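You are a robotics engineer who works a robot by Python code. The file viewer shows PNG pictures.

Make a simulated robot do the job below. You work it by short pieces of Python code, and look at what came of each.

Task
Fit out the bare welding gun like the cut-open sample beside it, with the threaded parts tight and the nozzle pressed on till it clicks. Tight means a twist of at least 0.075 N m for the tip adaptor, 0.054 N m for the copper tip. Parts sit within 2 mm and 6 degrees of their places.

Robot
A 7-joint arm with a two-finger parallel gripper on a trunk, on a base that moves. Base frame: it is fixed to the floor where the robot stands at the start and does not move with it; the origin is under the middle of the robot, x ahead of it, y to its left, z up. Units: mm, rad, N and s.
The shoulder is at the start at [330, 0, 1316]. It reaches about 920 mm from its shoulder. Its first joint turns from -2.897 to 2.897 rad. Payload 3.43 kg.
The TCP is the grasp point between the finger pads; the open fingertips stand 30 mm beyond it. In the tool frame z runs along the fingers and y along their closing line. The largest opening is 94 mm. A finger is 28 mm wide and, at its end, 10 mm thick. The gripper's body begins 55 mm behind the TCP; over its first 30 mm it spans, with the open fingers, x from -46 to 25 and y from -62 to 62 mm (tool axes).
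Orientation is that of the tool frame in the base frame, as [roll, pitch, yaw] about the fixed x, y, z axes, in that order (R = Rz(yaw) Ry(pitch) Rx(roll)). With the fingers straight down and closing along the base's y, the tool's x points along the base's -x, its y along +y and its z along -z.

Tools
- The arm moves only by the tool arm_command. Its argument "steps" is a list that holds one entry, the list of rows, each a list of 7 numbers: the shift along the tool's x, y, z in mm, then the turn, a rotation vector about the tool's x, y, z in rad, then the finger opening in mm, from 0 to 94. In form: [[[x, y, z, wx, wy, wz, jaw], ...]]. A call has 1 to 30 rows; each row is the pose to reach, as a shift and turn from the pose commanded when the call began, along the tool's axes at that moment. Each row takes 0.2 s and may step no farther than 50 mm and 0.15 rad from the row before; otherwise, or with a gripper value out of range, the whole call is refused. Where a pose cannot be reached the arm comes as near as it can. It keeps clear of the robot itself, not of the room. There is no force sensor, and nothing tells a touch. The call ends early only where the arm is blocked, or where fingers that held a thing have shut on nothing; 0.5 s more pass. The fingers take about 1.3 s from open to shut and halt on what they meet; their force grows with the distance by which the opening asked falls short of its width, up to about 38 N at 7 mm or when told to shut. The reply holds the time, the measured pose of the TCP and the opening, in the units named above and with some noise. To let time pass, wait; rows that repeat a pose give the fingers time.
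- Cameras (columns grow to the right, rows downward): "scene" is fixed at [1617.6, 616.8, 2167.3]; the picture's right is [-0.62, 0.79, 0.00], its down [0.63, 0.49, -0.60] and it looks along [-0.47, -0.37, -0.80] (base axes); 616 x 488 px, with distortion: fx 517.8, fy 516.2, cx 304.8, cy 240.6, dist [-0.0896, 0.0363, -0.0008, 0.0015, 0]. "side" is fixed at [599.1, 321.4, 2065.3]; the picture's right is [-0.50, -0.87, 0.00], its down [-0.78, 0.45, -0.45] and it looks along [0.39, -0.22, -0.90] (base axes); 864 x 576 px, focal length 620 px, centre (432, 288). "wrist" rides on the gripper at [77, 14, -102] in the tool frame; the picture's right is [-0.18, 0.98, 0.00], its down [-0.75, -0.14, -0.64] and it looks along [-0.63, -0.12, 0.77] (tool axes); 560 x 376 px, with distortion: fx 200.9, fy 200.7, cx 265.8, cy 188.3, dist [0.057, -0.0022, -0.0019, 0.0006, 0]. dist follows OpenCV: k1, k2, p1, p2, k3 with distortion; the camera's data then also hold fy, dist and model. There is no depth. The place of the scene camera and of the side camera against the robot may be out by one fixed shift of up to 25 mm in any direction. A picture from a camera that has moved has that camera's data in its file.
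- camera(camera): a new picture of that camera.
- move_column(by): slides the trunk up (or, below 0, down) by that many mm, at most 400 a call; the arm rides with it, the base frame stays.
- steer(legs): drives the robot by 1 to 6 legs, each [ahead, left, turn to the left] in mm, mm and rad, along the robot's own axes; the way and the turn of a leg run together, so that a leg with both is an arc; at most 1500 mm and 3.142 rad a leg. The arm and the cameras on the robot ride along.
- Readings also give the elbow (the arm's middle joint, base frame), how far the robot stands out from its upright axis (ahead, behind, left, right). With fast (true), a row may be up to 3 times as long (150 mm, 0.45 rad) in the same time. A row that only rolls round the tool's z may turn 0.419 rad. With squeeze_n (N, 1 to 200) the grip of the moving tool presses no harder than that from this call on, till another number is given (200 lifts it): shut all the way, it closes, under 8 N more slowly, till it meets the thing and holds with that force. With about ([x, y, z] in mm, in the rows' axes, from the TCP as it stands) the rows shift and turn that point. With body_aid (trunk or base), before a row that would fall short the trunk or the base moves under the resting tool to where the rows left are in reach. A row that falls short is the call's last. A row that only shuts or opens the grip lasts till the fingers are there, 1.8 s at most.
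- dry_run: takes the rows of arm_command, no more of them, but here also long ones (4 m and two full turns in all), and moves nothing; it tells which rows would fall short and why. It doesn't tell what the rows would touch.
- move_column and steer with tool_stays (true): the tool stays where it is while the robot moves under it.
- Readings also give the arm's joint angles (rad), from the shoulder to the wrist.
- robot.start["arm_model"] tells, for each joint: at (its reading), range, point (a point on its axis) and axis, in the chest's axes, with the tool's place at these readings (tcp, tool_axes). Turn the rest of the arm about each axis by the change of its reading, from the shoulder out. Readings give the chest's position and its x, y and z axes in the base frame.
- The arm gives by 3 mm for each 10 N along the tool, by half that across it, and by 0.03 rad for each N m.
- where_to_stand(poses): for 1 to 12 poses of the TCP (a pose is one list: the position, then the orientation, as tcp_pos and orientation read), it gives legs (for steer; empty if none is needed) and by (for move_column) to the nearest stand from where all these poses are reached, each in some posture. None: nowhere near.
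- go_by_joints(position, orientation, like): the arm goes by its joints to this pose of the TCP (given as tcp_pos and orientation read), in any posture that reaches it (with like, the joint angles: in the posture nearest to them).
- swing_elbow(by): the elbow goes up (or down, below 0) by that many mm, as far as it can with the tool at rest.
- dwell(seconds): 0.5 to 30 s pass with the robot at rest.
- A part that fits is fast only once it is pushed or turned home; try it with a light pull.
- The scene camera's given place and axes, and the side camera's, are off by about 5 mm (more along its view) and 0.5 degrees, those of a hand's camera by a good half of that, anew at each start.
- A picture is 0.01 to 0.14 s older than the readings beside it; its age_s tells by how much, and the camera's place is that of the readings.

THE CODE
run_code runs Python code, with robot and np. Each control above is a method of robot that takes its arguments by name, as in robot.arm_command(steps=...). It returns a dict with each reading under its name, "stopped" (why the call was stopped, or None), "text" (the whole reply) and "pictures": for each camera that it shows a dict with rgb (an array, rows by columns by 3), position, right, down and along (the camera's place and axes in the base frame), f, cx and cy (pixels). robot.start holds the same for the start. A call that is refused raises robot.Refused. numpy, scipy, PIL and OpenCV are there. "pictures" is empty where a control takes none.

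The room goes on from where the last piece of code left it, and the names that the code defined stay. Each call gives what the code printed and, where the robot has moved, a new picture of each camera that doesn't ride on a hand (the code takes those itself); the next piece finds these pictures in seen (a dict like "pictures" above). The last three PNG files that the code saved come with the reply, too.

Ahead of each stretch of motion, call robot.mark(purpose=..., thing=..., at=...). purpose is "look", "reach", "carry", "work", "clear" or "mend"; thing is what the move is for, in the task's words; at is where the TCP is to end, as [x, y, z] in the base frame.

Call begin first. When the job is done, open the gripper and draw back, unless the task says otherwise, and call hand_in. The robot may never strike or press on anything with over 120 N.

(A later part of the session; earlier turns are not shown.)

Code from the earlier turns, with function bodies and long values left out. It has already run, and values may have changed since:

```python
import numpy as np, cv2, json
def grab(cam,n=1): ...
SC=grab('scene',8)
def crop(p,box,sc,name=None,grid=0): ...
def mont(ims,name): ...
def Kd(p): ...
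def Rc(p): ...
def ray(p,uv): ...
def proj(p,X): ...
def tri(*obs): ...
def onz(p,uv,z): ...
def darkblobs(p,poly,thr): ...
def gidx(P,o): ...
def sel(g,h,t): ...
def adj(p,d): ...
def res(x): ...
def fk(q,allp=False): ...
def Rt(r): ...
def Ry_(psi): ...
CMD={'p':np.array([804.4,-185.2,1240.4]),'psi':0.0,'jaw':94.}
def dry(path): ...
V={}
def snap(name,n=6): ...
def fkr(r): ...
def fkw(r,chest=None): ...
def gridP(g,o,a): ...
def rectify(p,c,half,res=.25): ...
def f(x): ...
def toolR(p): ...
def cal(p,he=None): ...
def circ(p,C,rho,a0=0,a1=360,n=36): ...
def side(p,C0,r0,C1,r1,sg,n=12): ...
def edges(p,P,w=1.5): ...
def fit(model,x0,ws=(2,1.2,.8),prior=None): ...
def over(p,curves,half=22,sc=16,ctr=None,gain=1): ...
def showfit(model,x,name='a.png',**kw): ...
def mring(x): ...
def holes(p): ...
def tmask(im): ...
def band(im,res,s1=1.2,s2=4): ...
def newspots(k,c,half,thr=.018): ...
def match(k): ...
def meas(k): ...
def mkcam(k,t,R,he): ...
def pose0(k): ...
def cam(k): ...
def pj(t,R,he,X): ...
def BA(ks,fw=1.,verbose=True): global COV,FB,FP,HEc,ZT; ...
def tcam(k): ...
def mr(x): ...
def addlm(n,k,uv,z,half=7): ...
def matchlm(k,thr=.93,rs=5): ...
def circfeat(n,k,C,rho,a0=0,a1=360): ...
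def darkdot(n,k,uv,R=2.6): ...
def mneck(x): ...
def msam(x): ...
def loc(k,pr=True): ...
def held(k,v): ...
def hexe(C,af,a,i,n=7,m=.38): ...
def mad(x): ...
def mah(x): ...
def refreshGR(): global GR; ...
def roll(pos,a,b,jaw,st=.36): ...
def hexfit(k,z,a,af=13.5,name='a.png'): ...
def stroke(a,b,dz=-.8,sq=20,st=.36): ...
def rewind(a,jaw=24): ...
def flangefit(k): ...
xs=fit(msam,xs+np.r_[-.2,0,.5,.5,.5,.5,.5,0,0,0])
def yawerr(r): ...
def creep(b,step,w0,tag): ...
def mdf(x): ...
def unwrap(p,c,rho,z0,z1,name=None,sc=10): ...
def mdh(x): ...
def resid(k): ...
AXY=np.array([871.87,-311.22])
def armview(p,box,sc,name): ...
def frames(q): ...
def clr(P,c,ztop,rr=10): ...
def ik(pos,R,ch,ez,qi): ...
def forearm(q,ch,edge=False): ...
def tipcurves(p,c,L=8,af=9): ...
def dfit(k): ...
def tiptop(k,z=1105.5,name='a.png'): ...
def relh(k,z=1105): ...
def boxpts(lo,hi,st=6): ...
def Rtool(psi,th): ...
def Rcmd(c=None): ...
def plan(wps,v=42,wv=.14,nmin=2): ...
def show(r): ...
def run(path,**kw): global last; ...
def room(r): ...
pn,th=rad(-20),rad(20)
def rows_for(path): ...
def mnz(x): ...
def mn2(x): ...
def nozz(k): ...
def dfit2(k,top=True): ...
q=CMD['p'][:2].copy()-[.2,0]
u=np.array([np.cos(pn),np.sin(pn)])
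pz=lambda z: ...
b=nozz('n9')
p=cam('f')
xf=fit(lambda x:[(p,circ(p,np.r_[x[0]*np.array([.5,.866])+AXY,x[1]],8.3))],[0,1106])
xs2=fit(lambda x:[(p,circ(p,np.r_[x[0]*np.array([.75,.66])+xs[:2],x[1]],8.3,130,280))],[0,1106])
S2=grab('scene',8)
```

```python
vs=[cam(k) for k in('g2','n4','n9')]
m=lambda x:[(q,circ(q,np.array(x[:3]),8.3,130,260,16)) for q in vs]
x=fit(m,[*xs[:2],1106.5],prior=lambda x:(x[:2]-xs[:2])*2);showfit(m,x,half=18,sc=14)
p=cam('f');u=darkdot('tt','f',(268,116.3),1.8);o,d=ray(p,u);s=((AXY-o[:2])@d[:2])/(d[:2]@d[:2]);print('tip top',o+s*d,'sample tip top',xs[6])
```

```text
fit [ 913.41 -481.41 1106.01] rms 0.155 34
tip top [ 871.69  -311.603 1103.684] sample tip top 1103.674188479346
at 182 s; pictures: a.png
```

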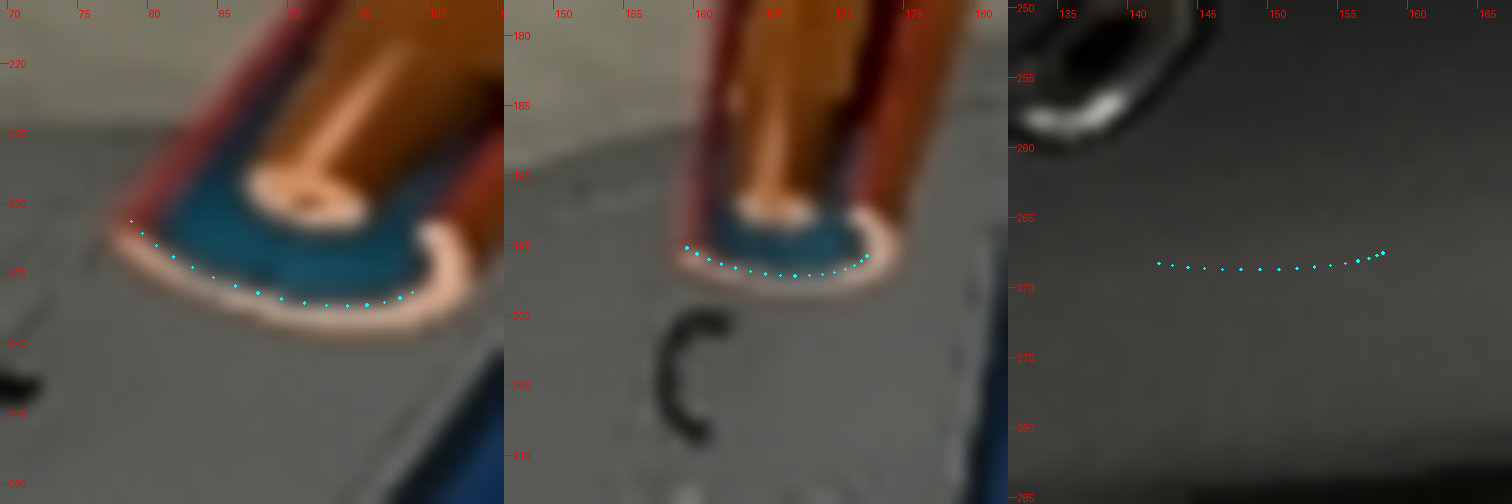

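Request:
hand_in()

```text
Handed in.
```

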